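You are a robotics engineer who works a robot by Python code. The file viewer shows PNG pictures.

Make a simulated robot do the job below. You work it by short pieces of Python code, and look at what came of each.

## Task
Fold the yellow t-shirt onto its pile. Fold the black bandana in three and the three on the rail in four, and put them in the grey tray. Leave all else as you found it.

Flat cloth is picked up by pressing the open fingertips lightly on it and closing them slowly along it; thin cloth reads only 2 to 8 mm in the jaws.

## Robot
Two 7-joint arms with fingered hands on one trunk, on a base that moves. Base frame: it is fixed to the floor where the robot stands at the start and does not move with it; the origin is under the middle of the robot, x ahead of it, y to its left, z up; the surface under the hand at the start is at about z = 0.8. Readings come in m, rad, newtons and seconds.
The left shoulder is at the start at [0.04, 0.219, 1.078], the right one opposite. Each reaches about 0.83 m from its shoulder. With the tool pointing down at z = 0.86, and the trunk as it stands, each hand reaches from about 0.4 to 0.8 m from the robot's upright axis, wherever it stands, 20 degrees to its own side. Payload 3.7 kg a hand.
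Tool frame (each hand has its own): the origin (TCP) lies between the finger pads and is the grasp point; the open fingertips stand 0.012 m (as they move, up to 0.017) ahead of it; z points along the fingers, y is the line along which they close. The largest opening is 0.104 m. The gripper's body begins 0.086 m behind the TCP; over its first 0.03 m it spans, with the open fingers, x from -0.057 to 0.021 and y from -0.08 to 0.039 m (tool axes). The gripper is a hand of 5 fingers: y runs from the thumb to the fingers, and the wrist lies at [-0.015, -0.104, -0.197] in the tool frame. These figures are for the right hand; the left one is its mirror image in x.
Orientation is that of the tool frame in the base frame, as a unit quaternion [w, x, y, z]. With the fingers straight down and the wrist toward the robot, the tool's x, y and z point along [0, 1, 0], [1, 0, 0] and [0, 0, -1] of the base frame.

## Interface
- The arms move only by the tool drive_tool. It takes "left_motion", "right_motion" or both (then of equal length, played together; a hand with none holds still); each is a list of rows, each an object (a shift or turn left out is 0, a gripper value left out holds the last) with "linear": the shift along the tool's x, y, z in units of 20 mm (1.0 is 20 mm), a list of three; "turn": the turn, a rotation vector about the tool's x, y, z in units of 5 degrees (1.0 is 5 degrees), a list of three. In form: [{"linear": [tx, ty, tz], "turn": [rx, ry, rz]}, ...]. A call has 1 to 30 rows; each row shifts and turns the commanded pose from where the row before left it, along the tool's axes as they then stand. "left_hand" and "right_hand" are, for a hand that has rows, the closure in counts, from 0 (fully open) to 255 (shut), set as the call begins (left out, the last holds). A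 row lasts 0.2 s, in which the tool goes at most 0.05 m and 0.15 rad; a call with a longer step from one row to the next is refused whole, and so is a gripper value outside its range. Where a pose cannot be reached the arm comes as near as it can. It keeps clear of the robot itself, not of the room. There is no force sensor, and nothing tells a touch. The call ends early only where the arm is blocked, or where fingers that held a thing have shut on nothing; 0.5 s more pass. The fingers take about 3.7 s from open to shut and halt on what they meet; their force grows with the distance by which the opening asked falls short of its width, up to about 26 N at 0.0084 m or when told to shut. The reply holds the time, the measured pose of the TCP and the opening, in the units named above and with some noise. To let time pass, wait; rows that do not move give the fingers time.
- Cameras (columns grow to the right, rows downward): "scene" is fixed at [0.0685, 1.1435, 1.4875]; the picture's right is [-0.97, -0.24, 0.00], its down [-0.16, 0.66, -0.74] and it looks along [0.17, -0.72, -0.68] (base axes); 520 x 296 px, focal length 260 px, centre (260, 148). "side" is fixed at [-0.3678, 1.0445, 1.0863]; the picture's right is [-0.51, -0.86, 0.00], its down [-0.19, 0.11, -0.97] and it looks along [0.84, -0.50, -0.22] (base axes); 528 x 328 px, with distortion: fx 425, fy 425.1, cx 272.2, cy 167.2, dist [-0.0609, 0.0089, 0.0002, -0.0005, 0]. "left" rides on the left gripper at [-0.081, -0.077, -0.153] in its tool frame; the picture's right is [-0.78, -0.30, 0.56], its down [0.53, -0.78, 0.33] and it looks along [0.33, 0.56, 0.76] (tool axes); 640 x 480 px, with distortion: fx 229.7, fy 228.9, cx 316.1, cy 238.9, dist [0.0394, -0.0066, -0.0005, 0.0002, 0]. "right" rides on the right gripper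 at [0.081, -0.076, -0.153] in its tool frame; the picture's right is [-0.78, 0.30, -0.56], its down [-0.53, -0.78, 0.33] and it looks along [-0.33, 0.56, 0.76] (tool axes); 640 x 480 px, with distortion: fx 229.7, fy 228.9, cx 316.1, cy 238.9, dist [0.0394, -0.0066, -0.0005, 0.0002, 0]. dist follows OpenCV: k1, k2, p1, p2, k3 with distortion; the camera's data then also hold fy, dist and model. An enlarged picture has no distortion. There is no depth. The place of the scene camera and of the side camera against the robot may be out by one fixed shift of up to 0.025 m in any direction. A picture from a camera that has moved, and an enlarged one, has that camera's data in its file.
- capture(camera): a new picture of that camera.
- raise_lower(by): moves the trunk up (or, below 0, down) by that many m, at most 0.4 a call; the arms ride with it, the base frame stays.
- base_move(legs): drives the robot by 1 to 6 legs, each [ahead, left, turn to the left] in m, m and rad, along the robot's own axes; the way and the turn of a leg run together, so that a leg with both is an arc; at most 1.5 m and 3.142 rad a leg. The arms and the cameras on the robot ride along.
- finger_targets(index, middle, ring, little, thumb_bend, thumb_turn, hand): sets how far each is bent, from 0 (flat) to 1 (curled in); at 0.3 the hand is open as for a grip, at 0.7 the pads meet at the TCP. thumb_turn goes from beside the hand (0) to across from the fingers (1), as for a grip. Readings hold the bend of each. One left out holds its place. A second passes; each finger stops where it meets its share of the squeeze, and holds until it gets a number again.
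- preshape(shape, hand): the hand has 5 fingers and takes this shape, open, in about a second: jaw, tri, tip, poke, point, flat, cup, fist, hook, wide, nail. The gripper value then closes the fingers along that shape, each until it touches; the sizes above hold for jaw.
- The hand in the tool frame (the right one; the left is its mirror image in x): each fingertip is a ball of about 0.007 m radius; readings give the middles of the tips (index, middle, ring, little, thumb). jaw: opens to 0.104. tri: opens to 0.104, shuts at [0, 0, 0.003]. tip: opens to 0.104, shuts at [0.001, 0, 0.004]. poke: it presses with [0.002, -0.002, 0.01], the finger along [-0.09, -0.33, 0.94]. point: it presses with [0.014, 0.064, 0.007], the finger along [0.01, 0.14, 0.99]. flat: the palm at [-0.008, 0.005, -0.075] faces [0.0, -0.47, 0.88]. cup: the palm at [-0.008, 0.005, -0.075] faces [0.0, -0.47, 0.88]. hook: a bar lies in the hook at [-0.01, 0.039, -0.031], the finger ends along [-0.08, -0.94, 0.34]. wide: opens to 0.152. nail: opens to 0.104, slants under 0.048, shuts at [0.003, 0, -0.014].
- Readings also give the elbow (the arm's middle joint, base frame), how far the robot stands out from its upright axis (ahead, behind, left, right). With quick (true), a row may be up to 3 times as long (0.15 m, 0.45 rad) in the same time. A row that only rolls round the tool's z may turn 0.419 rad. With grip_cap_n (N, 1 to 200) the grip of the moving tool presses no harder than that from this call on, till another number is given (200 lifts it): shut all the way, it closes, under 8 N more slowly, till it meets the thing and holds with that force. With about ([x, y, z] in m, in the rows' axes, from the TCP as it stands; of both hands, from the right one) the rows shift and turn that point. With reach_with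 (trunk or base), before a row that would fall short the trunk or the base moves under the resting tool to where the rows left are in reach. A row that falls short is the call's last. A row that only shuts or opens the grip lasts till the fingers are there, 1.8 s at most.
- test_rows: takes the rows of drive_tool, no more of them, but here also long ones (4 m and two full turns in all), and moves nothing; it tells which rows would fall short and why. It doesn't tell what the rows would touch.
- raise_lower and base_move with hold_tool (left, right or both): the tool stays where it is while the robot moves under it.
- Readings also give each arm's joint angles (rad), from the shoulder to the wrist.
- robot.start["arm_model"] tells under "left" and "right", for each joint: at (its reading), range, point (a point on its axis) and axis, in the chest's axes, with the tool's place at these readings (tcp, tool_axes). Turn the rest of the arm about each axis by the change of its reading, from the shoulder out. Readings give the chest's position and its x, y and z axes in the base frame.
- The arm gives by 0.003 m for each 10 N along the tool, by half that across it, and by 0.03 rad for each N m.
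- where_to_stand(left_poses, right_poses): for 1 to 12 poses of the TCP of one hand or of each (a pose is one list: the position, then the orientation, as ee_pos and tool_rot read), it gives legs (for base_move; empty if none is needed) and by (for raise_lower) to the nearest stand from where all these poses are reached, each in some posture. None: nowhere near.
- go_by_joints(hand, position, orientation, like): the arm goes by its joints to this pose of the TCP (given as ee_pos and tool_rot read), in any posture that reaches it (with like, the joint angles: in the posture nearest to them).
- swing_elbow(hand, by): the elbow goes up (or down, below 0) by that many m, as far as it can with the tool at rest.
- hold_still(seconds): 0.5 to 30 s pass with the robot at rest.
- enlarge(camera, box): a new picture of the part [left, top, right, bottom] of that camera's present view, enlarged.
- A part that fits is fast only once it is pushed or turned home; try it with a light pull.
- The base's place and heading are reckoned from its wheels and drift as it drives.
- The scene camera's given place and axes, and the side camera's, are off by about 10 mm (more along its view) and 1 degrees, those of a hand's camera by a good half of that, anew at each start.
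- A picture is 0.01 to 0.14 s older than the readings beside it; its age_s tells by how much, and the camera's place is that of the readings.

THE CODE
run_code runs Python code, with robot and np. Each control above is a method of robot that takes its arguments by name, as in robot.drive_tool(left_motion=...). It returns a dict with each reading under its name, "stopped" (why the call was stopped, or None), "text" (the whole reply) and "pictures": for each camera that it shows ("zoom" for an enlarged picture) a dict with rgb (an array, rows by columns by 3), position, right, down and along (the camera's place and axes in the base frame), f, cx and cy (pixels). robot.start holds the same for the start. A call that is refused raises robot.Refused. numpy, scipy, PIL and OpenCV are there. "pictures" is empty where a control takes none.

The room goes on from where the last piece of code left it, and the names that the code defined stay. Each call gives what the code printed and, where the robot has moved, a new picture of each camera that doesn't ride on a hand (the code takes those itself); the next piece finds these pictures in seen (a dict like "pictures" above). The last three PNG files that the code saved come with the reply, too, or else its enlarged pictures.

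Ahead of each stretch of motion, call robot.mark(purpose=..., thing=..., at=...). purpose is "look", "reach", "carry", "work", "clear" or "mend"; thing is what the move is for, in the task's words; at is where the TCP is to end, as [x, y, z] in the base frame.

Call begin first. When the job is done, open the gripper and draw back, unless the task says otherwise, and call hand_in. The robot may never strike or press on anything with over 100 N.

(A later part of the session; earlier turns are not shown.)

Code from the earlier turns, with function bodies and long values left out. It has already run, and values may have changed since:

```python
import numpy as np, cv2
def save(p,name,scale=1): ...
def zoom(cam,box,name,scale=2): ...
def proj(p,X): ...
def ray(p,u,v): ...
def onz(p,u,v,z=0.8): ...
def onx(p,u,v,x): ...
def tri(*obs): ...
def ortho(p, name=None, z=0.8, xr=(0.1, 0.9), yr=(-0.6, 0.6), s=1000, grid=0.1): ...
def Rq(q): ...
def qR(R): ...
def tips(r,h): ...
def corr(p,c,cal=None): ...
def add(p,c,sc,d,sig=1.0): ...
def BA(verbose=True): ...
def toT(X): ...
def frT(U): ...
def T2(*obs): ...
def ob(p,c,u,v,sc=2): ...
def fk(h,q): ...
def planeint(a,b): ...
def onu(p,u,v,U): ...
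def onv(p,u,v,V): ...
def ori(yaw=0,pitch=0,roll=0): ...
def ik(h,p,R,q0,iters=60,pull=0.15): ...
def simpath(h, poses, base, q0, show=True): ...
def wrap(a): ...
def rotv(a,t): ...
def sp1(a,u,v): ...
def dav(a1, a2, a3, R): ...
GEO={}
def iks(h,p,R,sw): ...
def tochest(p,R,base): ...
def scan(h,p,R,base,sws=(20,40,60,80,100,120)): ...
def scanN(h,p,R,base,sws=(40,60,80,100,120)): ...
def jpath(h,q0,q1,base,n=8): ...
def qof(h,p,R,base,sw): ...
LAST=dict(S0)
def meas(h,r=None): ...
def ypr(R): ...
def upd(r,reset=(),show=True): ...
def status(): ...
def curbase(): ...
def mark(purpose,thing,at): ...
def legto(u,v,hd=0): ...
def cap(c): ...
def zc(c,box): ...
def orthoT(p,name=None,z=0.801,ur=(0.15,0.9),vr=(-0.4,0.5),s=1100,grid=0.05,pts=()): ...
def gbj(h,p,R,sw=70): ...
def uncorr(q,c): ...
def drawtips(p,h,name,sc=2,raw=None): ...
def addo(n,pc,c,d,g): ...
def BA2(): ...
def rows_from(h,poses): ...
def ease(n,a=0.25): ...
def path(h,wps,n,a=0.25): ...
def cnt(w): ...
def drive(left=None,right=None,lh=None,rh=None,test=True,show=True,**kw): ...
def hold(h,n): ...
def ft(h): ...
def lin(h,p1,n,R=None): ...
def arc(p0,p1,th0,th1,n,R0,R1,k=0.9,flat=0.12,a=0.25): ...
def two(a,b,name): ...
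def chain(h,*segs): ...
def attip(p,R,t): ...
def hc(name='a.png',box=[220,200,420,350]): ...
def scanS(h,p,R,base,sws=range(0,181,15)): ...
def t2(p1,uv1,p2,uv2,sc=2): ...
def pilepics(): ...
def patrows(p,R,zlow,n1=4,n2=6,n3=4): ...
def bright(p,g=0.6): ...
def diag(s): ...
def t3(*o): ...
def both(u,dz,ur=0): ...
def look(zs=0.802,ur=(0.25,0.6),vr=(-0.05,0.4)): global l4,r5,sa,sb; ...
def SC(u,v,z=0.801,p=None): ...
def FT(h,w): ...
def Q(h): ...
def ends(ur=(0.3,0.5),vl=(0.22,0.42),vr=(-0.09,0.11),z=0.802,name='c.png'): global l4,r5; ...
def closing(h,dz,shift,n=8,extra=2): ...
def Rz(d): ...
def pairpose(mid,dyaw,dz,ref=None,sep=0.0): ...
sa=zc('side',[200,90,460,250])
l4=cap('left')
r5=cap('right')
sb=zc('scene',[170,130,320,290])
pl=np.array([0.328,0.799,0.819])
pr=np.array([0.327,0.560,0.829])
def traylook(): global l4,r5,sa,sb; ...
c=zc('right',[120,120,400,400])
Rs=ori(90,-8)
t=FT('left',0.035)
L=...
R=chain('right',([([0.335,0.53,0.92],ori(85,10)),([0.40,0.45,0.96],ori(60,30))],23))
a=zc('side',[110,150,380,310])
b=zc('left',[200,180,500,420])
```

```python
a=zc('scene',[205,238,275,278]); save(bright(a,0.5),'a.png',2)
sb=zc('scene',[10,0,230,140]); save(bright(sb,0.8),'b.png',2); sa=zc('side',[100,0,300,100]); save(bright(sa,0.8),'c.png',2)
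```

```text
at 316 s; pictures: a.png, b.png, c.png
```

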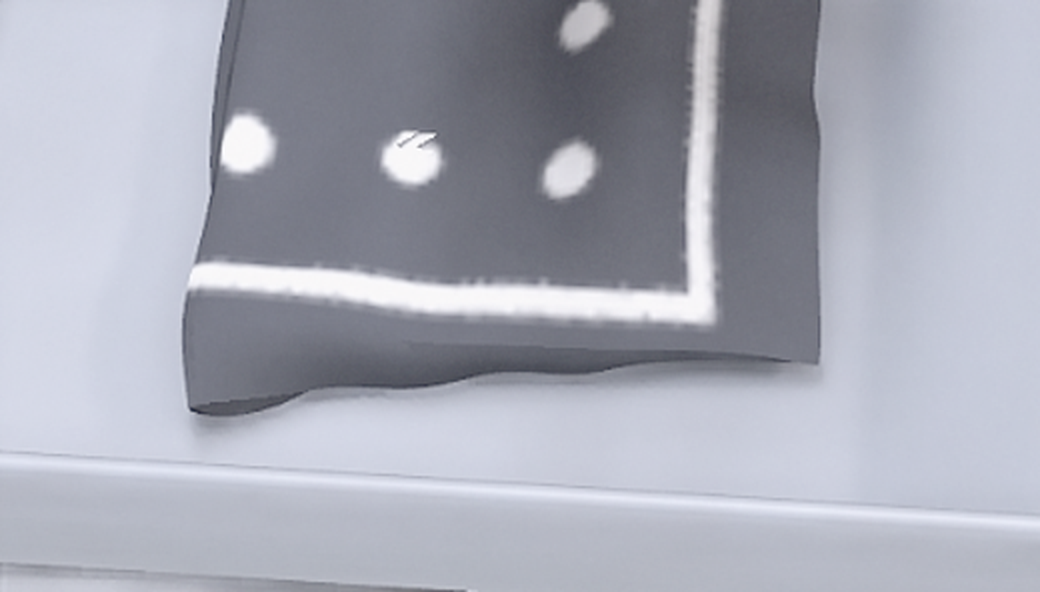

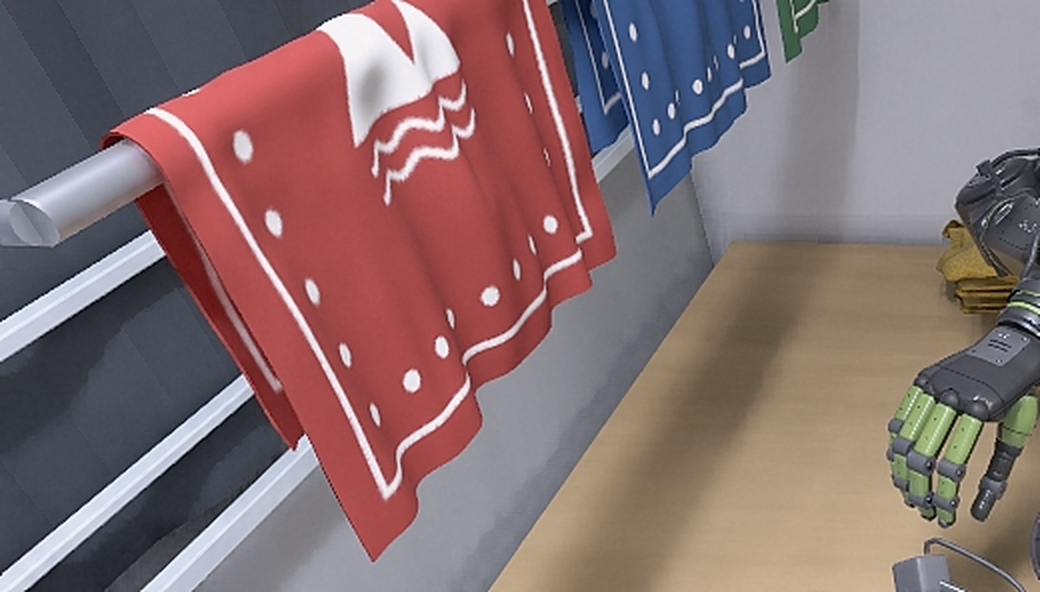

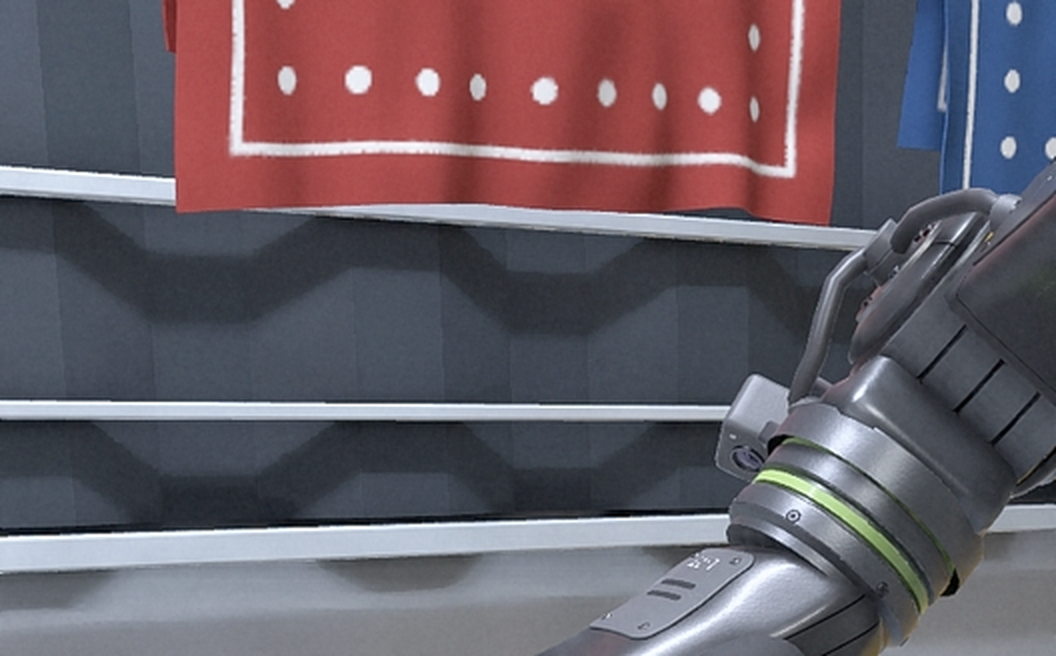

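```python
print('L corner',t2(sb,(376,561),sa,(177,212))); print('R corner',t2(sb,(614,257),sa,(831,222)))
print('L line corner',t2(sb,(388,496),sa,(234,152))); print('R line corner',t2(sb,(588,236),sa,(792,174)))
print('back flap L',t2(sb,(296,450),sa,(168,52)))
for uvs,uvd in [((376,414),(287,80)),((412,381),(358,80)),((442,346),(428,82)),((451,318),(478,87)),((490,296),(544,90)),((517,269),(607,93)),((531,243),(659,96)),((551,224),(709,100))]: print(t2(sb,uvs,sa,uvd))
for b_ in [curbase(),(0.018,0.195,20,1.07),(0.06,0.21,15,1.07)]:
    print(np.round(b_,3))
    for pit in (110,125):
        for yaw in (15,35):
            scanS('right',np.array([0.615,0.475,1.17]),ori(yaw,pit),b_); scanS('left',np.array([0.615,0.725,1.17]),ori(yaw,pit),b_)
```

```text
L corner (array([0.6109, 0.7453, 1.1448]), [0.0009, 0.0009])
R corner (array([0.6106, 0.4498, 1.1555]), [0.0018, 0.0018])
L line corner (array([0.6069, 0.7243, 1.1664]), [0.0008, 0.0008])
R line corner (array([0.615 , 0.4666, 1.1757]), [0.0005, 0.0005])
back flap L (array([0.6238, 0.7391, 1.2008]), [0.0011, 0.0011])
(array([0.6139, 0.699 , 1.1939]), [0.0008, 0.0008])
(array([0.6098, 0.6729, 1.1958]), [0.0006, 0.0006])
(array([0.6093, 0.6438, 1.1978]), [0.0008, 0.0008])
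(array([0.6173, 0.6178, 1.199 ]), [0.0006, 0.0006])
(array([0.6084, 0.5936, 1.1991]), [0.0005, 0.0005])
(array([0.6065, 0.5652, 1.2004]), [0.0007, 0.0007])
(array([0.6107, 0.5372, 1.2022]), [0.0008, 0.0008])
(array([0.6097, 0.5128, 1.2026]), [0.0007, 0.0007])
[ 0.02   0.197 19.849  1.145]
right [0.615 0.475 1.17 ] [-165.   70. -180.] D 0.560 sw:0(0.00) 15(0.11) 30(0.20) 45(0.27) 60(0.31) 75(0.34) 90(0.34) 105(0.31) 120(0.26) 135(0.18)
      best 75 q [ 1.23 -0.06 -1.48  0.96 -1.4  -1.41  2.02] E [0.4  0.14 1.04] W [0.47 0.42 1.  ]
left [0.615 0.725 1.17 ] [-165.   70. -180.] D 0.580 sw:90(0.01)
      best 90 q [ 1.3   0.55 -1.51  0.78 -1.59 -1.23  2.99] E [0.19 0.65 1.07] W [0.47 0.7  1.  ]
right [0.615 0.475 1.17 ] [-145.   70. -180.] D 0.545 sw:15(0.21) 30(0.31) 45(0.39) 60(0.45) 75(0.48) 90(0.48) 105(0.45) 120(0.39) 135(0.19)
      best 75 q [ 1.21  0.08 -1.45  1.07 -1.54 -1.23  2.37] E [0.41 0.1  1.04] W [0.5  0.38 1.  ]
left [0.615 0.725 1.17 ] [-145.   70. -180.] D 0.572 sw:15(0.18) 30(0.35) 45(0.44) 60(0.49) 75(0.50) 90(0.49) 105(0.45) 120(0.39) 135(0.16)
      best 75 q [ 1.19  0.48 -1.25  0.85 -1.58 -1.21  2.5 ] E [0.19 0.63 1.05] W [0.48 0.65 1.  ]
right [0.615 0.475 1.17 ] [-165.   55. -180.] D 0.607 sw:15(0.01) 30(0.05) 45(0.08) 60(0.10) 75(0.11) 90(0.11) 105(0.10) 120(0.07) 135(0.04)
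      best 75 q [ 1.22 -0.29 -1.47  0.37 -1.66 -1.58  2.4 ] E [0.36 0.2  1.05] W [0.52 0.43 0.97]
left [0.615 0.725 1.17 ] [-165.   55. -180.] D 0.633 sw:
right [0.615 0.475 1.17 ] [-145.   55. -180.] D 0.599 sw:15(0.05) 30(0.15) 45(0.20) 60(0.23) 75(0.24) 90(0.24) 105(0.23) 120(0.20) 135(0.14)
      best 75 q [ 1.21 -0.16 -1.45  0.53 -1.77 -1.5   2.71] E [0.38 0.17 1.04] W [0.54 0.4  0.97]
left [0.615 0.725 1.17 ] [-145.   55. -180.] D 0.626 sw:
[1.80e-02 1.95e-01 2.00e+01 1.07e+00]
right [0.615 0.475 1.17 ] [-165.   70. -180.] D 0.548 sw:15(0.09) 30(0.19) 45(0.27) 60(0.33) 75(0.36) 90(0.37) 105(0.35) 120(0.30) 135(0.23) 150(0.06)
      best 90 q [ 1.46 -0.03 -1.63  1.05 -1.1  -1.45  1.96] E [0.42 0.14 1.04] W [0.47 0.42 1.  ]
left [0.615 0.725 1.17 ] [-165.   70. -180.] D 0.570 sw:60(0.01) 75(0.06) 90(0.06) 105(0.04)
      best 75 q [ 1.31  0.58 -1.23  0.87 -1.75 -1.    2.94] E [0.18 0.65 1.01] W [0.47 0.7  1.  ]
right [0.615 0.475 1.17 ] [-145.   70. -180.] D 0.533 sw:15(0.19) 30(0.30) 45(0.40) 60(0.46) 75(0.50) 90(0.51) 105(0.49) 120(0.44) 135(0.25) 150(0.03)
      best 90 q [ 1.46  0.11 -1.63  1.16 -1.22 -1.27  2.31] E [0.43 0.09 1.04] W [0.5  0.38 1.  ]
left [0.615 0.725 1.17 ] [-145.   70. -180.] D 0.562 sw:15(0.26) 30(0.46) 45(0.55) 60(0.59) 75(0.59) 90(0.57) 105(0.52) 120(0.41) 135(0.14)
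      best 60 q [ 1.2   0.48 -0.96  0.94 -1.72 -0.98  2.41] E [0.19 0.63 0.98] W [0.48 0.65 1.  ]
right [0.615 0.475 1.17 ] [-165.   55. -180.] D 0.592 sw:15(0.04) 30(0.11) 45(0.16) 60(0.20) 75(0.22) 90(0.22) 105(0.21) 120(0.17) 135(0.13)
      best 75 q [ 1.33 -0.18 -1.42  0.63 -1.63 -1.45  2.24] E [0.39 0.18 1.  ] W [0.52 0.43 0.97]
left [0.615 0.725 1.17 ] [-165.   55. -180.] D 0.620 sw:
right [0.615 0.475 1.17 ] [-145.   55. -180.] D 0.584 sw:15(0.08) 30(0.19) 45(0.25) 60(0.30) 75(0.32) 90(0.33) 105(0.31) 120(0.27) 135(0.21)
      best 90 q [ 1.41 -0.07 -1.64  0.73 -1.47 -1.46  2.6 ] E [0.41 0.15 1.02] W [0.54 0.4  0.97]
left [0.615 0.725 1.17 ] [-145.   55. -180.] D 0.613 sw:
[ 0.06  0.21 15.    1.07]
right [0.615 0.475 1.17 ] [-165.   70. -180.] D 0.529 sw:15(0.04) 30(0.14) 45(0.22) 60(0.28) 75(0.32) 90(0.32) 105(0.29) 120(0.24) 135(0.16) 150(0.06)
      best 75 q [ 1.32 -0.09 -1.44  1.18 -1.3  -1.36  1.82] E [0.44 0.13 1.  ] W [0.47 0.42 1.  ]
left [0.615 0.725 1.17 ] [-165.   70. -180.] D 0.509 sw:0(0.08) 45(0.15) 60(0.25) 75(0.29) 90(0.28) 105(0.24) 120(0.17)
      best 75 q [ 1.15  0.89 -1.1   1.31 -1.63 -0.97  2.72] E [0.17 0.71 0.99] W [0.47 0.7  1.  ]
right [0.615 0.475 1.17 ] [-145.   70. -180.] D 0.512 sw:15(0.14) 30(0.25) 45(0.35) 60(0.42) 75(0.46) 90(0.46) 105(0.44) 120(0.38) 135(0.28) 150(0.09)
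      best 75 q [ 1.31  0.06 -1.42  1.29 -1.39 -1.15  2.17] E [0.45 0.09 0.99] W [0.5  0.38 1.  ]
left [0.615 0.725 1.17 ] [-145.   70. -180.] D 0.500 sw:15(0.42) 30(0.70) 45(0.80) 60(0.82) 75(0.81) 90(0.71) 105(0.55) 120(0.31) 135(0.01)
      best 60 q [ 0.99  0.72 -0.81  1.36 -1.59 -0.96  2.18] E [0.2  0.68 0.95] W [0.48 0.65 1.  ]
right [0.615 0.475 1.17 ] [-165.   55. -180.] D 0.572 sw:15(0.00) 30(0.08) 45(0.15) 60(0.19) 75(0.22) 90(0.22) 105(0.20) 120(0.15) 135(0.09) 150(0.01)
      best 75 q [ 1.3  -0.19 -1.45  0.85 -1.61 -1.46  2.1 ] E [0.42 0.16 0.99] W [0.52 0.43 0.97]
left [0.615 0.725 1.17 ] [-165.   55. -180.] D 0.559 sw:60(0.02) 75(0.07) 90(0.09) 105(0.08) 120(0.04)
      best 90 q [ 1.35  0.73 -1.5   0.96 -1.59 -1.42  2.91] E [0.22 0.68 1.02] W [0.51 0.71 0.97]
right [0.615 0.475 1.17 ] [-145.   55. -180.] D 0.563 sw:15(0.07) 30(0.16) 45(0.23) 60(0.29) 75(0.31) 90(0.31) 105(0.29) 120(0.24) 135(0.18) 150(0.02)
      best 75 q [ 1.3  -0.09 -1.44  0.93 -1.69 -1.36  2.47] E [0.44 0.13 0.99] W [0.54 0.4  0.97]
left [0.615 0.725 1.17 ] [-145.   55. -180.] D 0.552 sw:15(0.10) 30(0.32) 45(0.42) 60(0.49) 75(0.53) 90(0.53) 105(0.40) 120(0.28) 135(0.11)
      best 75 q [ 1.2   0.67 -1.19  1.02 -1.7  -1.35  2.48] E [0.23 0.67 0.99] W [0.52 0.68 0.97]
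at 316 s; pictures: none, as the robot has not moved
```

```python
def best(h,p,R,base,sws=range(15,136,15)):
    p=np.array(p,float); pc,Rc,Rb,c=tochest(p,R,base); D=np.linalg.norm(pc+Rc@GEO[h]['wt']-GEO[h]['S']); o=[]
    for sw in sws:
        for q,mg,E,W in iks(h,pc,Rc,sw):
            if q[5]<0 and q[1]<1.57: o.append((round(mg,2),sw))
    return 'D%.2f '%D+('m%.2f@%d'%max(o) if o else '  --   ')
print('RED')
for b_ in [(0.02,0.197,19.8,1.145),(0.02,0.197,19.8,1.08),(0.04,0.215,17,1.145),(0.04,0.215,17,1.09),(0.05,0.215,15,1.09)]:
    print(b_)
    for pit in (118,125):
        print('  ',pit,'R',[best('right',[0.613,0.472,1.18],ori(y,pit),b_) for y in (15,30)],'L',[best('left',[0.612,0.723,1.17],ori(y,pit),b_) for y in (25,35,45)])
P=[('hangR','right',[0.45,0.05,1.14],ori(10,35)),('hangL','left',[0.45,0.31,1.14],ori(-10,35)),('farR','right',[0.64,0.05,0.93],ori(10,25)),('farL','left',[0.64,0.31,0.93],ori(-10,25)),
('endR','right',[0.47,0.05,0.835],ori(10,45)),('endL','left',[0.47,0.31,0.825],ori(-10,45)),('2ndR0','right',[0.53,0.31,0.817],ori(90,0)),('2ndR1','right',[0.53,0.18,0.96],ori(90,15)),('2ndR2','right',[0.53,0.05,0.835],ori(90,45)),
('pickL','left',[0.59,0.10,0.81],ori(0,-5)),('pickL90','left',[0.53,0.16,0.81],ori(90,-5)),('trayhi','left',[0.325,0.55,1.0],ori(90,0)),('traylo','left',[0.325,0.83,0.83],ori(90,-15)),('trayloR','left',[0.325,0.66,0.83],ori(90,-15)),('blueR','right',[0.613,0.12,1.18],ori(5,125)),('blueL','left',[0.613,0.365,1.18],ori(-5,125))]
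for b_ in [(-0.06,0.2,0,1.145),(-0.06,0.2,0,1.09),(-0.02,0.2,0,1.145),(-0.02,0.2,0,1.09)]:
    print(b_); print('   '+' | '.join(n+' '+best(h,p,R,b_) for n,h,p,R in P))
```

```text
RED
(0.02, 0.197, 19.8, 1.145)
   118 R ['D0.58 m0.28@90', 'D0.57 m0.38@90'] L ['D0.60 m0.10@90', 'D0.60 m0.31@90', 'D0.60 m0.48@90']
   125 R ['D0.60 m0.17@90', 'D0.59 m0.26@90'] L ['D0.62   --   ', 'D0.62   --   ', 'D0.63   --   ']
(0.02, 0.197, 19.8, 1.08)
   118 R ['D0.57 m0.33@90', 'D0.56 m0.43@90'] L ['D0.58 m0.20@90', 'D0.58 m0.43@75', 'D0.59 m0.62@75']
   125 R ['D0.59 m0.25@90', 'D0.58 m0.33@90'] L ['D0.61   --   ', 'D0.61 m0.19@90', 'D0.61 m0.23@120']
(0.04, 0.215, 17, 1.145)
   118 R ['D0.56 m0.31@75', 'D0.55 m0.40@90'] L ['D0.56 m0.30@90', 'D0.56 m0.52@75', 'D0.57 m0.69@60']
   125 R ['D0.59 m0.23@90', 'D0.58 m0.31@90'] L ['D0.59 m0.16@90', 'D0.59 m0.37@90', 'D0.59 m0.53@60']
(0.04, 0.215, 17, 1.09)
   118 R ['D0.55 m0.34@90', 'D0.54 m0.43@90'] L ['D0.55 m0.37@90', 'D0.55 m0.59@75', 'D0.55 m0.78@60']
   125 R ['D0.57 m0.28@90', 'D0.57 m0.35@90'] L ['D0.58 m0.24@90', 'D0.57 m0.45@90', 'D0.58 m0.62@60']
(0.05, 0.215, 15, 1.09)
   118 R ['D0.55 m0.29@90', 'D0.54 m0.39@90'] L ['D0.53 m0.41@90', 'D0.53 m0.64@75', 'D0.54 m0.81@60']
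   125 R ['D0.57 m0.23@90', 'D0.57 m0.31@90'] L ['D0.56 m0.30@90', 'D0.56 m0.51@75', 'D0.56 m0.68@60']
(-0.06, 0.2, 0, 1.145)
   hangR D0.30 m0.25@105 | hangL D0.30 m0.26@120 | farR D0.50 m0.99@75 | farL D0.50 m0.93@90 | endR D0.38 m0.56@90 | endL D0.39 m0.60@90 | 2ndR0 D0.62   --    | 2ndR1 D0.57 m0.72@75 | 2ndR2 D0.63   --    | pickL D0.62   --    | pickL90 D0.65   --    | trayhi D0.34 m0.09@120 | traylo D0.50 m0.73@105 | trayloR D0.40 m0.47@105 | blueR D0.57 m0.43@90 | blueL D0.56 m0.33@90
(-0.06, 0.2, 0, 1.09)
   hangR D0.32 m0.33@105 | hangL D0.32 m0.35@120 | farR D0.49 m1.00@75 | farL D0.49 m0.94@90 | endR D0.34 m0.43@105 | endL D0.35 m0.46@105 | 2ndR0 D0.61   --    | 2ndR1 D0.57 m0.71@75 | 2ndR2 D0.61   --    | pickL D0.61 m0.01@105 | pickL90 D0.64   --    | trayhi D0.35 m0.10@120 | traylo D0.49 m0.54@90 | trayloR D0.39 m0.32@90 | blueR D0.56 m0.50@90 | blueL D0.55 m0.38@90
(-0.02, 0.2, 0, 1.145)
   hangR D0.26 m0.11@120 | hangL D0.26 m0.13@135 | farR D0.46 m0.93@90 | farL D0.46 m0.94@90 | endR D0.35 m0.44@105 | endL D0.36 m0.49@90 | 2ndR0 D0.59 m0.33@90 | 2ndR1 D0.53 m0.79@75 | 2ndR2 D0.60 m0.47@60 | pickL D0.59 m0.20@90 | pickL90 D0.62   --    | trayhi D0.30 m0.05@105 | traylo D0.48 m0.61@90 | trayloR D0.36 m0.39@90 | blueR D0.53 m0.56@75 | blueL D0.52 m0.45@75
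(-0.02, 0.2, 0, 1.09)
   hangR D0.28 m0.20@105 | hangL D0.29 m0.22@120 | farR D0.45 m0.89@90 | farL D0.45 m0.91@90 | endR D0.31 m0.30@105 | endL D0.32 m0.34@105 | 2ndR0 D0.58 m0.38@90 | 2ndR1 D0.53 m0.76@75 | 2ndR2 D0.58 m0.47@45 | pickL D0.58 m0.24@90 | pickL90 D0.61   --    | trayhi D0.31 m0.02@120 | traylo D0.47 m0.49@90 | trayloR D0.35 m0.31@90 | blueR D0.52 m0.65@75 | blueL D0.51 m0.52@90
at 316 s; pictures: none, as the robot has not moved
```

```python
def rebase(p,R,b0,b1):
    """pose that rides with the base from stand b0 to stand b1"""
    M=Rz(b1[2]-b0[2]); return (M@(np.array(p,float)-[b0[0],b0[1],b0[3]])+[b1[0],b1[1],b1[3]], M@R)
BR=(0.04,0.215,17,1.09); B0=curbase()
RL=ori(30,124); RR=ori(18,124)
gL=np.array([0.615,0.727,1.163]); gR=np.array([0.617,0.468,1.185])
preL=gL-0.06*RL[:,2]-[0,0,0.005]; preR=gR-0.06*RR[:,2]-[0,0,0.005]
aL=rebase(preL,RL,BR,B0); aR=rebase(preR,RR,BR,B0); print(aL[0].round(3),aR[0].round(3))
L=path('left',[([0.42,0.74,1.02],ori(50,55)),aL],24); R=path('right',[([0.47,0.44,1.06],ori(35,75)),aR],24)
ql=simpath('left',L[3::3],B0,Q('left')); qr=simpath('right',R[3::3],B0,Q('right'))
ql=simpath('left',[(preL,RL),(gL,RL)],BR,ql); qr=simpath('right',[(preR,RR),(gR,RR)],BR,qr)
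print(robot.test_rows(left_motion=rows_from('left',L),right_motion=rows_from('right',R))['text'][:300])
```

```text
[0.527 0.71  1.18 ] [0.538 0.461 1.202]
left [0.337 0.766 0.927] err 0.000 q [ 1.8   1.19 -2.05  2.01  0.61 -1.51  1.93] elb [0.01 0.73 1.17] wr [0.27 0.62 1.09]
left [0.372 0.755 0.964] err 0.000 q [ 1.72  1.15 -2.    2.09  0.28 -1.56  1.94] elb [0.02 0.73 1.16] wr [0.27 0.59 1.07]
left [0.409 0.743 1.006] err 0.000 q [ 1.63  1.13 -1.98  2.1  -0.1  -1.55  1.91] elb [0.03 0.73 1.15] wr [0.27 0.58 1.05]
left [0.442 0.734 1.049] err 0.000 q [ 1.53  1.08 -1.94  2.01 -0.48 -1.56  1.97] elb [0.05 0.73 1.13] wr [0.28 0.58 1.03]
left [0.473 0.725 1.092] err 0.000 q [ 1.43  0.98 -1.88  1.81 -0.83 -1.58  2.1 ] elb [0.07 0.72 1.11] wr [0.32 0.6  1.  ]
left [0.502 0.717 1.137] err 0.000 q [ 1.37  0.86 -1.81  1.52 -1.14 -1.61  2.27] elb [0.11 0.7  1.1 ] wr [0.37 0.63 0.98]
left [0.521 0.712 1.168] err 0.000 q [ 1.35  0.74 -1.76  1.24 -1.32 -1.64  2.44] elb [0.14 0.68 1.09] wr [0.41 0.65 0.98]
right [0.414 0.446 0.977] err 0.000 q [ 1.01  0.35 -1.32  2.13 -0.02 -1.16  1.09] elb [0.41 0.01 0.99] wr [0.31 0.27 1.06]
right [0.434 0.442 1.004] err 0.000 q [ 0.92  0.34 -1.33  2.13 -0.37 -1.17  1.18] elb [0.39 0.   0.96] wr [0.3  0.27 1.04]
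right [0.456 0.44  1.036] err 0.000 q [ 0.85  0.29 -1.32  2.06 -0.74 -1.18  1.3 ] elb [0.38 0.01 0.95] wr [0.3  0.29 1.02]
right [0.477 0.44  1.072] err 0.000 q [ 0.84  0.24 -1.32  1.93 -1.07 -1.18  1.46] elb [0.37 0.03 0.94] wr [0.31 0.31 1.  ]
right [0.498 0.444 1.112] err 0.000 q [ 0.89  0.19 -1.33  1.74 -1.37 -1.19  1.64] elb [0.38 0.05 0.95] wr [0.34 0.34 0.99]
right [0.518 0.451 1.156] err 0.000 q [ 0.99  0.11 -1.34  1.49 -1.61 -1.27  1.83] elb [0.39 0.08 0.98] wr [0.39 0.37 0.99]
right [0.532 0.458 1.189] err 0.000 q [ 1.08  0.03 -1.34  1.26 -1.74 -1.36  1.97] elb [0.39 0.11 1.  ] wr [0.43 0.4  1.  ]
left [0.572 0.702 1.124] err 0.000 q [ 1.34  0.69 -1.74  1.12 -1.39 -1.66  2.51] elb [0.2  0.68 1.03] wr [0.47 0.66 0.93]
left [0.615 0.727 1.163] err 0.000 q [ 1.39  0.55 -1.68  0.81 -1.39 -1.53  2.67] elb [0.23 0.66 1.04] wr [0.52 0.69 0.97]
right [0.57  0.453 1.146] err 0.000 q [ 1.11 -0.01 -1.34  1.16 -1.78 -1.41  2.02] elb [0.41 0.12 0.95] wr [0.47 0.41 0.95]
right [0.617 0.468 1.185] err 0.000 q [ 1.23 -0.09 -1.31  0.91 -1.74 -1.36  2.17] elb [0.41 0.15 0.99] wr [0.52 0.42 0.99]
every row is in reach
left fingertips at the last pose, as now bent (base frame): [[0.404, 0.773, 1.203], [0.392, 0.786, 1.203], [0.379, 0.797, 1.202], [0.36, 0.8, 1.196], [0.42, 0.796, 1.161]]
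right fingertips at the last pose, as now bent (base frame): [[0.444, 0.54, 1.224], [0.452, 0.525, 1.225],
at 316 s; pictures: scene, side
```

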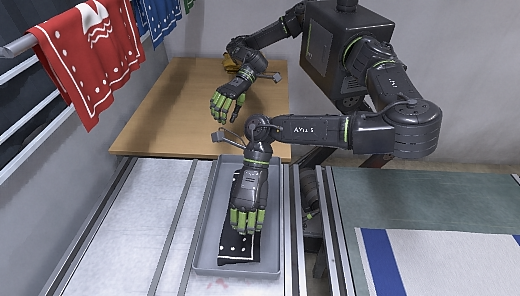

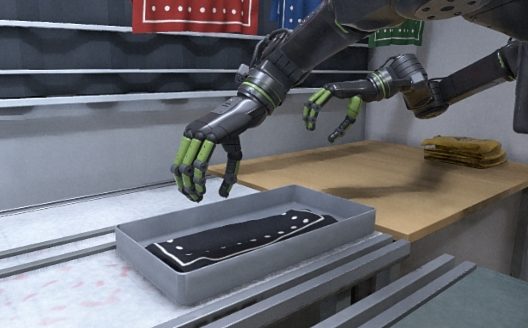

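```python
preL=gL-np.array([0.055*np.cos(np.radians(30)),0.055*np.sin(np.radians(30)),0.014]); preR=gR-np.array([0.055*np.cos(np.radians(18)),0.055*np.sin(np.radians(18)),0.014])
aL=rebase(preL,RL,BR,B0); aR=rebase(preR,RR,BR,B0)
mark('reach','red bandana',gL)
upd(robot.preshape(shape='tip',hand='left'),show=False); upd(robot.preshape(shape='tip',hand='right'),show=False)
L=path('left',[([0.42,0.74,1.03],ori(50,55)),aL],22); R=path('right',[([0.47,0.44,1.07],ori(35,75)),aR],22)
drive(left=L,right=R,lh=cnt(0.07),rh=cnt(0.07))
upd(robot.base_move(legs=[legto(*BR[:3])]),('left','right'),show=False); print(LAST['stopped'])
upd(robot.raise_lower(by=BR[3]-LAST['chest position'][2]),('left','right'))
def raillook(sbox=[10,0,230,140],abox=[100,0,330,110]):
    global sa,sb,l4,r5
    sb=zc('scene',sbox); save(bright(sb,0.8),'b.png',2); sa=zc('side',abox); save(bright(sa,0.8),'a.png',2)
    l4,r5=hc('c.png',[190,170,470,380])
raillook()
```

```text
t 323.7 stopped None base [0.0178 0.1948] 19.8 chest z 1.1456
  left [0.5226 0.7067 1.2049] [-147.    55.8  179.8] d_cmd [-0.3 -0.7  0.6] w 0.0708 elb [0.16 0.68 1.13] q [ 1.53  0.7  -1.98  1.21 -1.23 -1.74  2.48]
  right [0.531  0.4583 1.2272] [-159.1   55.8 -179.4] d_cmd [-1.6 -0.8  0.9] w 0.0698 elb [0.4  0.11 1.02] q [ 1.15  0.03 -1.34  1.26 -1.74 -1.37  1.96]
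None
t 326.8 stopped None base [0.0443 0.2132] 17.2 chest z 1.0888
  left [0.5704 0.7007 1.1496] [-149.8   55.8 -180. ] d_cmd [0. 0. 0.] w 0.0708 elb [0.2  0.69 1.07] q [ 1.53  0.7  -1.99  1.21 -1.22 -1.74  2.48]
  right [0.566  0.4526 1.1715] [-162.1   55.7 -179.4] d_cmd [0. 0. 0.] w 0.0698 elb [0.42 0.11 0.96] q [ 1.15  0.03 -1.34  1.26 -1.74 -1.37  1.96]
at 327 s; pictures: scene, side, b.png, a.png, c.png
```

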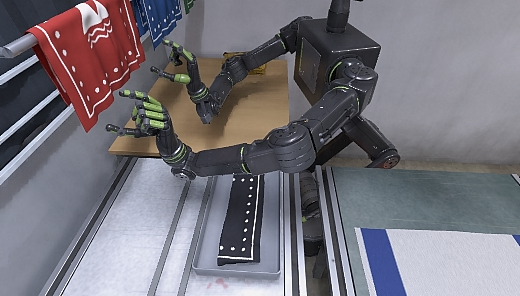

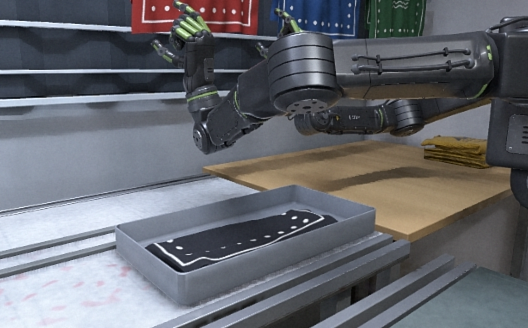

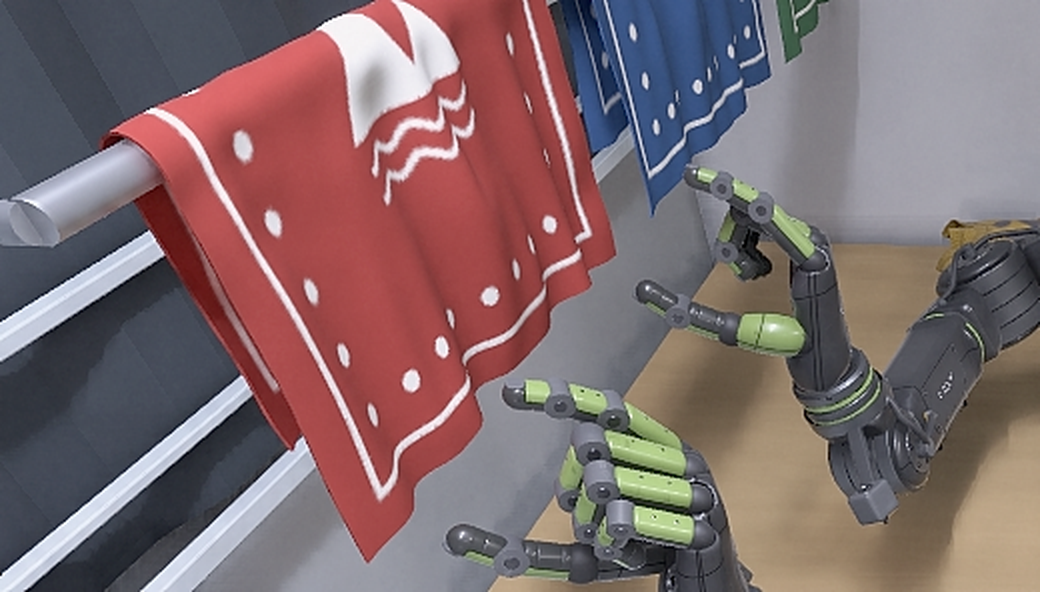

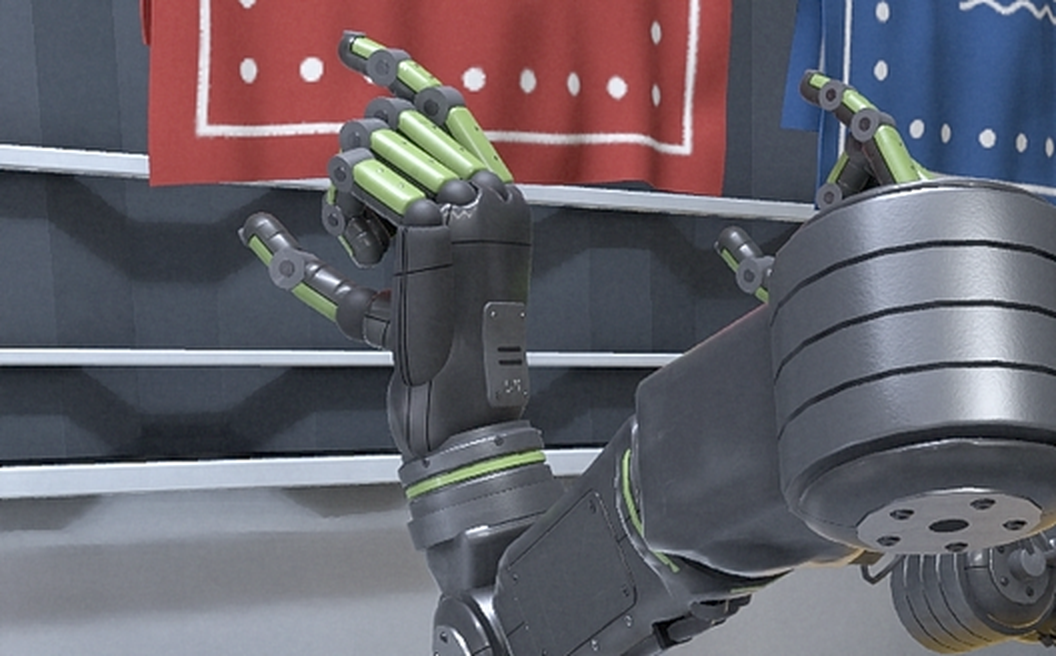

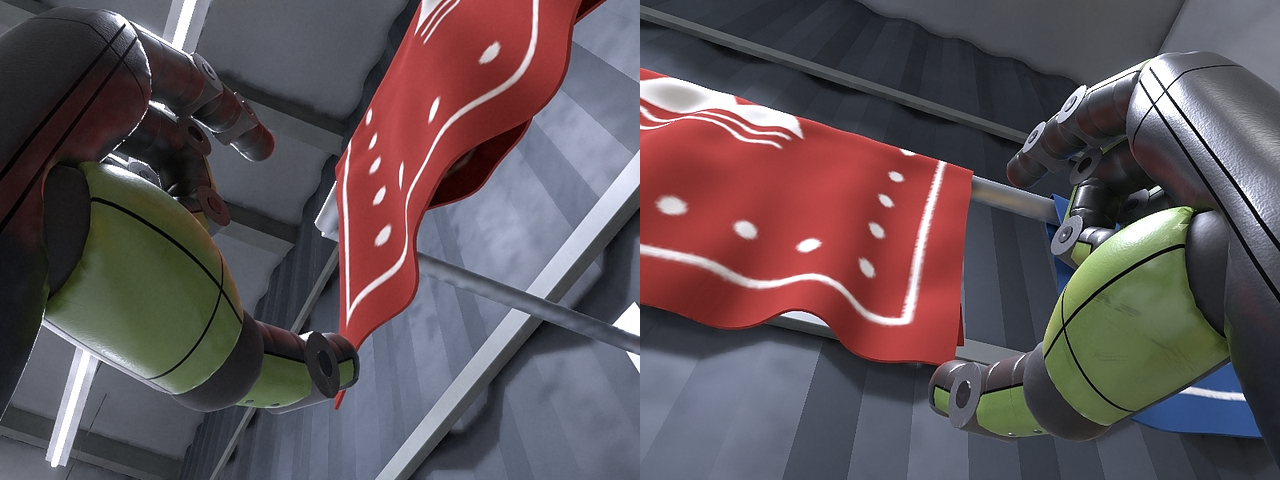

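```python
fl,fr=ft('left'),ft('right')
for n,s,d,told in [('Li',(515,396),(352,52),fl[0]),('Lt',(459,541),(259,229),fl[4]),('Ri',(695,179),(812,87),fr[0]),('Rt',(647,292),(731,240),fr[4])]:
    p,e=t2(sb,s,sa,d); print(n,p,e,'told-seen',(told-p).round(4))
for n,s,d in [('Lc',(368,561),(151,185)),('Ll',(381,497),(201,133)),('Rc',(614,257),(722,194)),('Rl',(588,236),(689,152))]: print(n,t2(sb,s,sa,d))
# hand-camera rays to the white line corners
def ray_to(p,uv,P):
    q=onu(p,uv[0],uv[1],P[0]); return np.round(q,4)
print(onu(l4,349,318,0.607), onu(r5,908-640,322,0.615), onv(l4,349,318,0.7243))
```

```text
Li [0.5549 0.6827 1.1961] [0.0005, 0.0005] told-seen [-0.0021  0.0078 -0.0094]
Lt [0.5971 0.7075 1.1277] [0.0, 0.0] told-seen [-0.0035  0.0072 -0.012 ]
Ri [0.5489 0.4419 1.2027] [0.0003, 0.0003] told-seen [-0.0023  0.0043  0.0054]
Rt [0.5941 0.4558 1.133 ] [0.0002, 0.0002] told-seen [-0.0037  0.0057  0.0052]
Lc (array([0.6147, 0.7451, 1.1447]), [0.0007, 0.0007])
Ll (array([0.6101, 0.7244, 1.1661]), [0.0005, 0.0005])
Rc (array([0.6107, 0.4499, 1.1553]), [0.0014, 0.0014])
Rl (array([0.6153, 0.4663, 1.1755]), [0.0003, 0.0003])
[0.607  0.7297 1.1556] [0.615  0.4706 1.1863] [0.6043 0.7243 1.1494]
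at 327 s; pictures: none, as the robot has not moved
```

```python
gL=np.array([0.612,0.729,1.156]); gR=np.array([0.617,0.473,1.182])
L=path('left',[(gL-[0.008,0.005,0.014],RL),(gL,RL)],7); R=path('right',[(gR-[0.008,0.003,0.014],RR),(gR,RR)],7)
drive(left=L,right=R)
raillook()
```

```text
t 328.7 stopped None base [0.0443 0.2132] 17.2 chest z 1.0897
  left [0.6127 0.7291 1.1547] [-150.    55.9 -179.9] d_cmd [ 0.7  0.1 -1.3] w 0.0708 elb [0.24 0.66 1.06] q [ 1.49  0.55 -1.95  0.86 -1.18 -1.64  2.67]
  right [0.6176 0.4737 1.181 ] [-162.5   56.2 -179.5] d_cmd [ 0.6  0.7 -1. ] w 0.0698 elb [0.42 0.15 1.01] q [ 1.31 -0.07 -1.47  0.93 -1.57 -1.45  2.15]
at 329 s; pictures: scene, side, b.png, a.png, c.png
```

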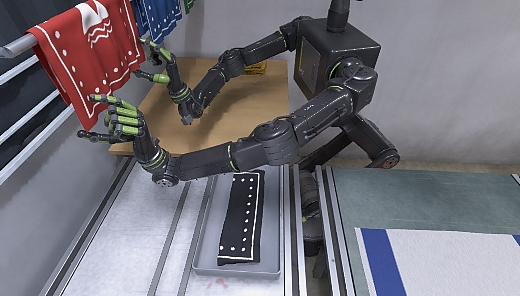

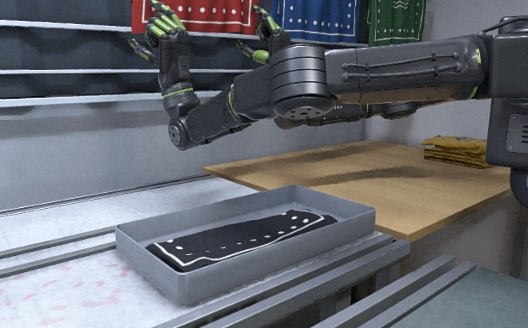

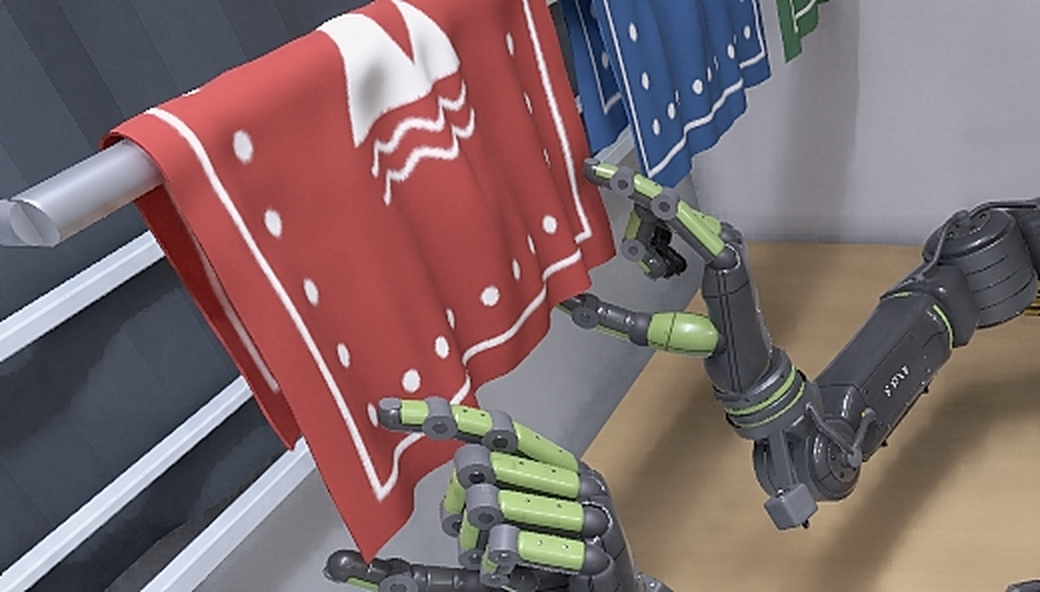

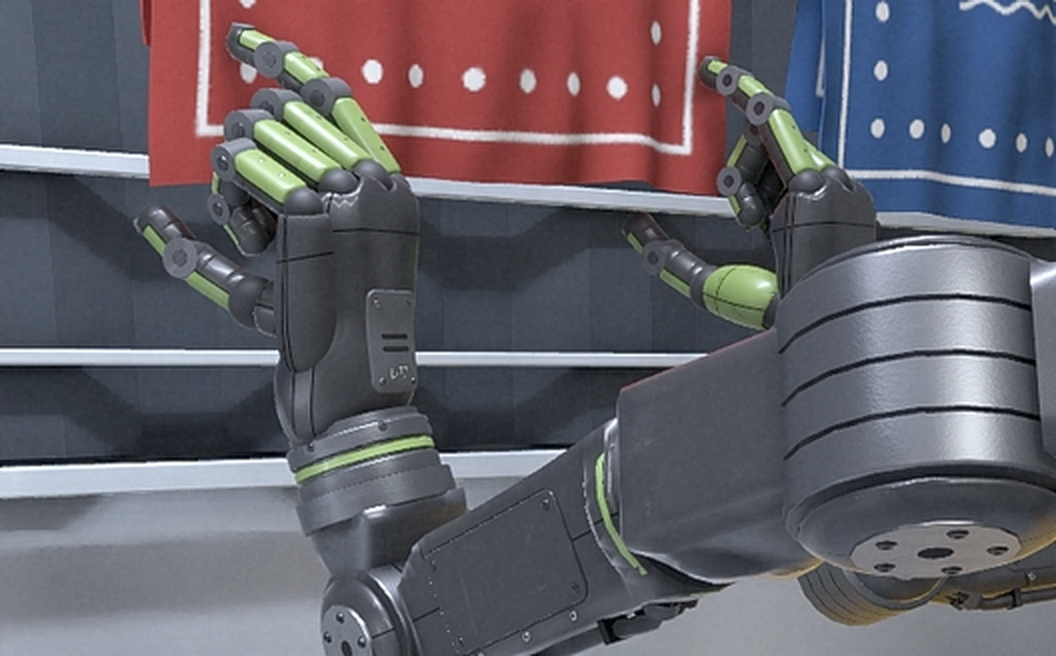

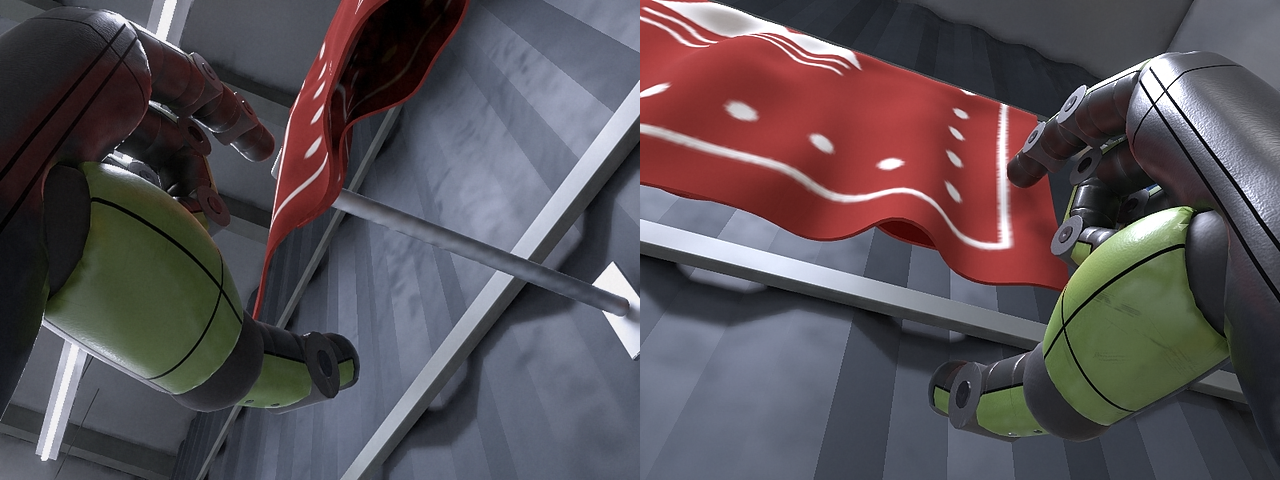

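```python
drive(left=hold('left',12),right=hold('right',12),lh=255,rh=255)
raillook(); print(ft('left')[[0,4]].round(4),ft('right')[[0,4]].round(4))
```

```text
t 334.2 stopped None base [0.0443 0.2132] 17.2 chest z 1.0897
  left [0.6125 0.7292 1.1547] [-150.    55.8 -179.9] d_cmd [ 0.5  0.2 -1.3] w 0.0 elb [0.24 0.66 1.06] q [ 1.49  0.55 -1.95  0.86 -1.18 -1.64  2.67]
  right [0.6176 0.4736 1.1808] [-162.5   56.2 -179.5] d_cmd [ 0.6  0.6 -1.2] w 0.0 elb [0.42 0.15 1.01] q [ 1.31 -0.07 -1.47  0.93 -1.58 -1.45  2.14]
[[0.6144 0.7276 1.1589]
 [0.6198 0.7329 1.1494]] [[0.6184 0.4762 1.1862]
 [0.6221 0.4711 1.1785]]
at 334 s; pictures: scene, side, b.png, a.png, c.png
```

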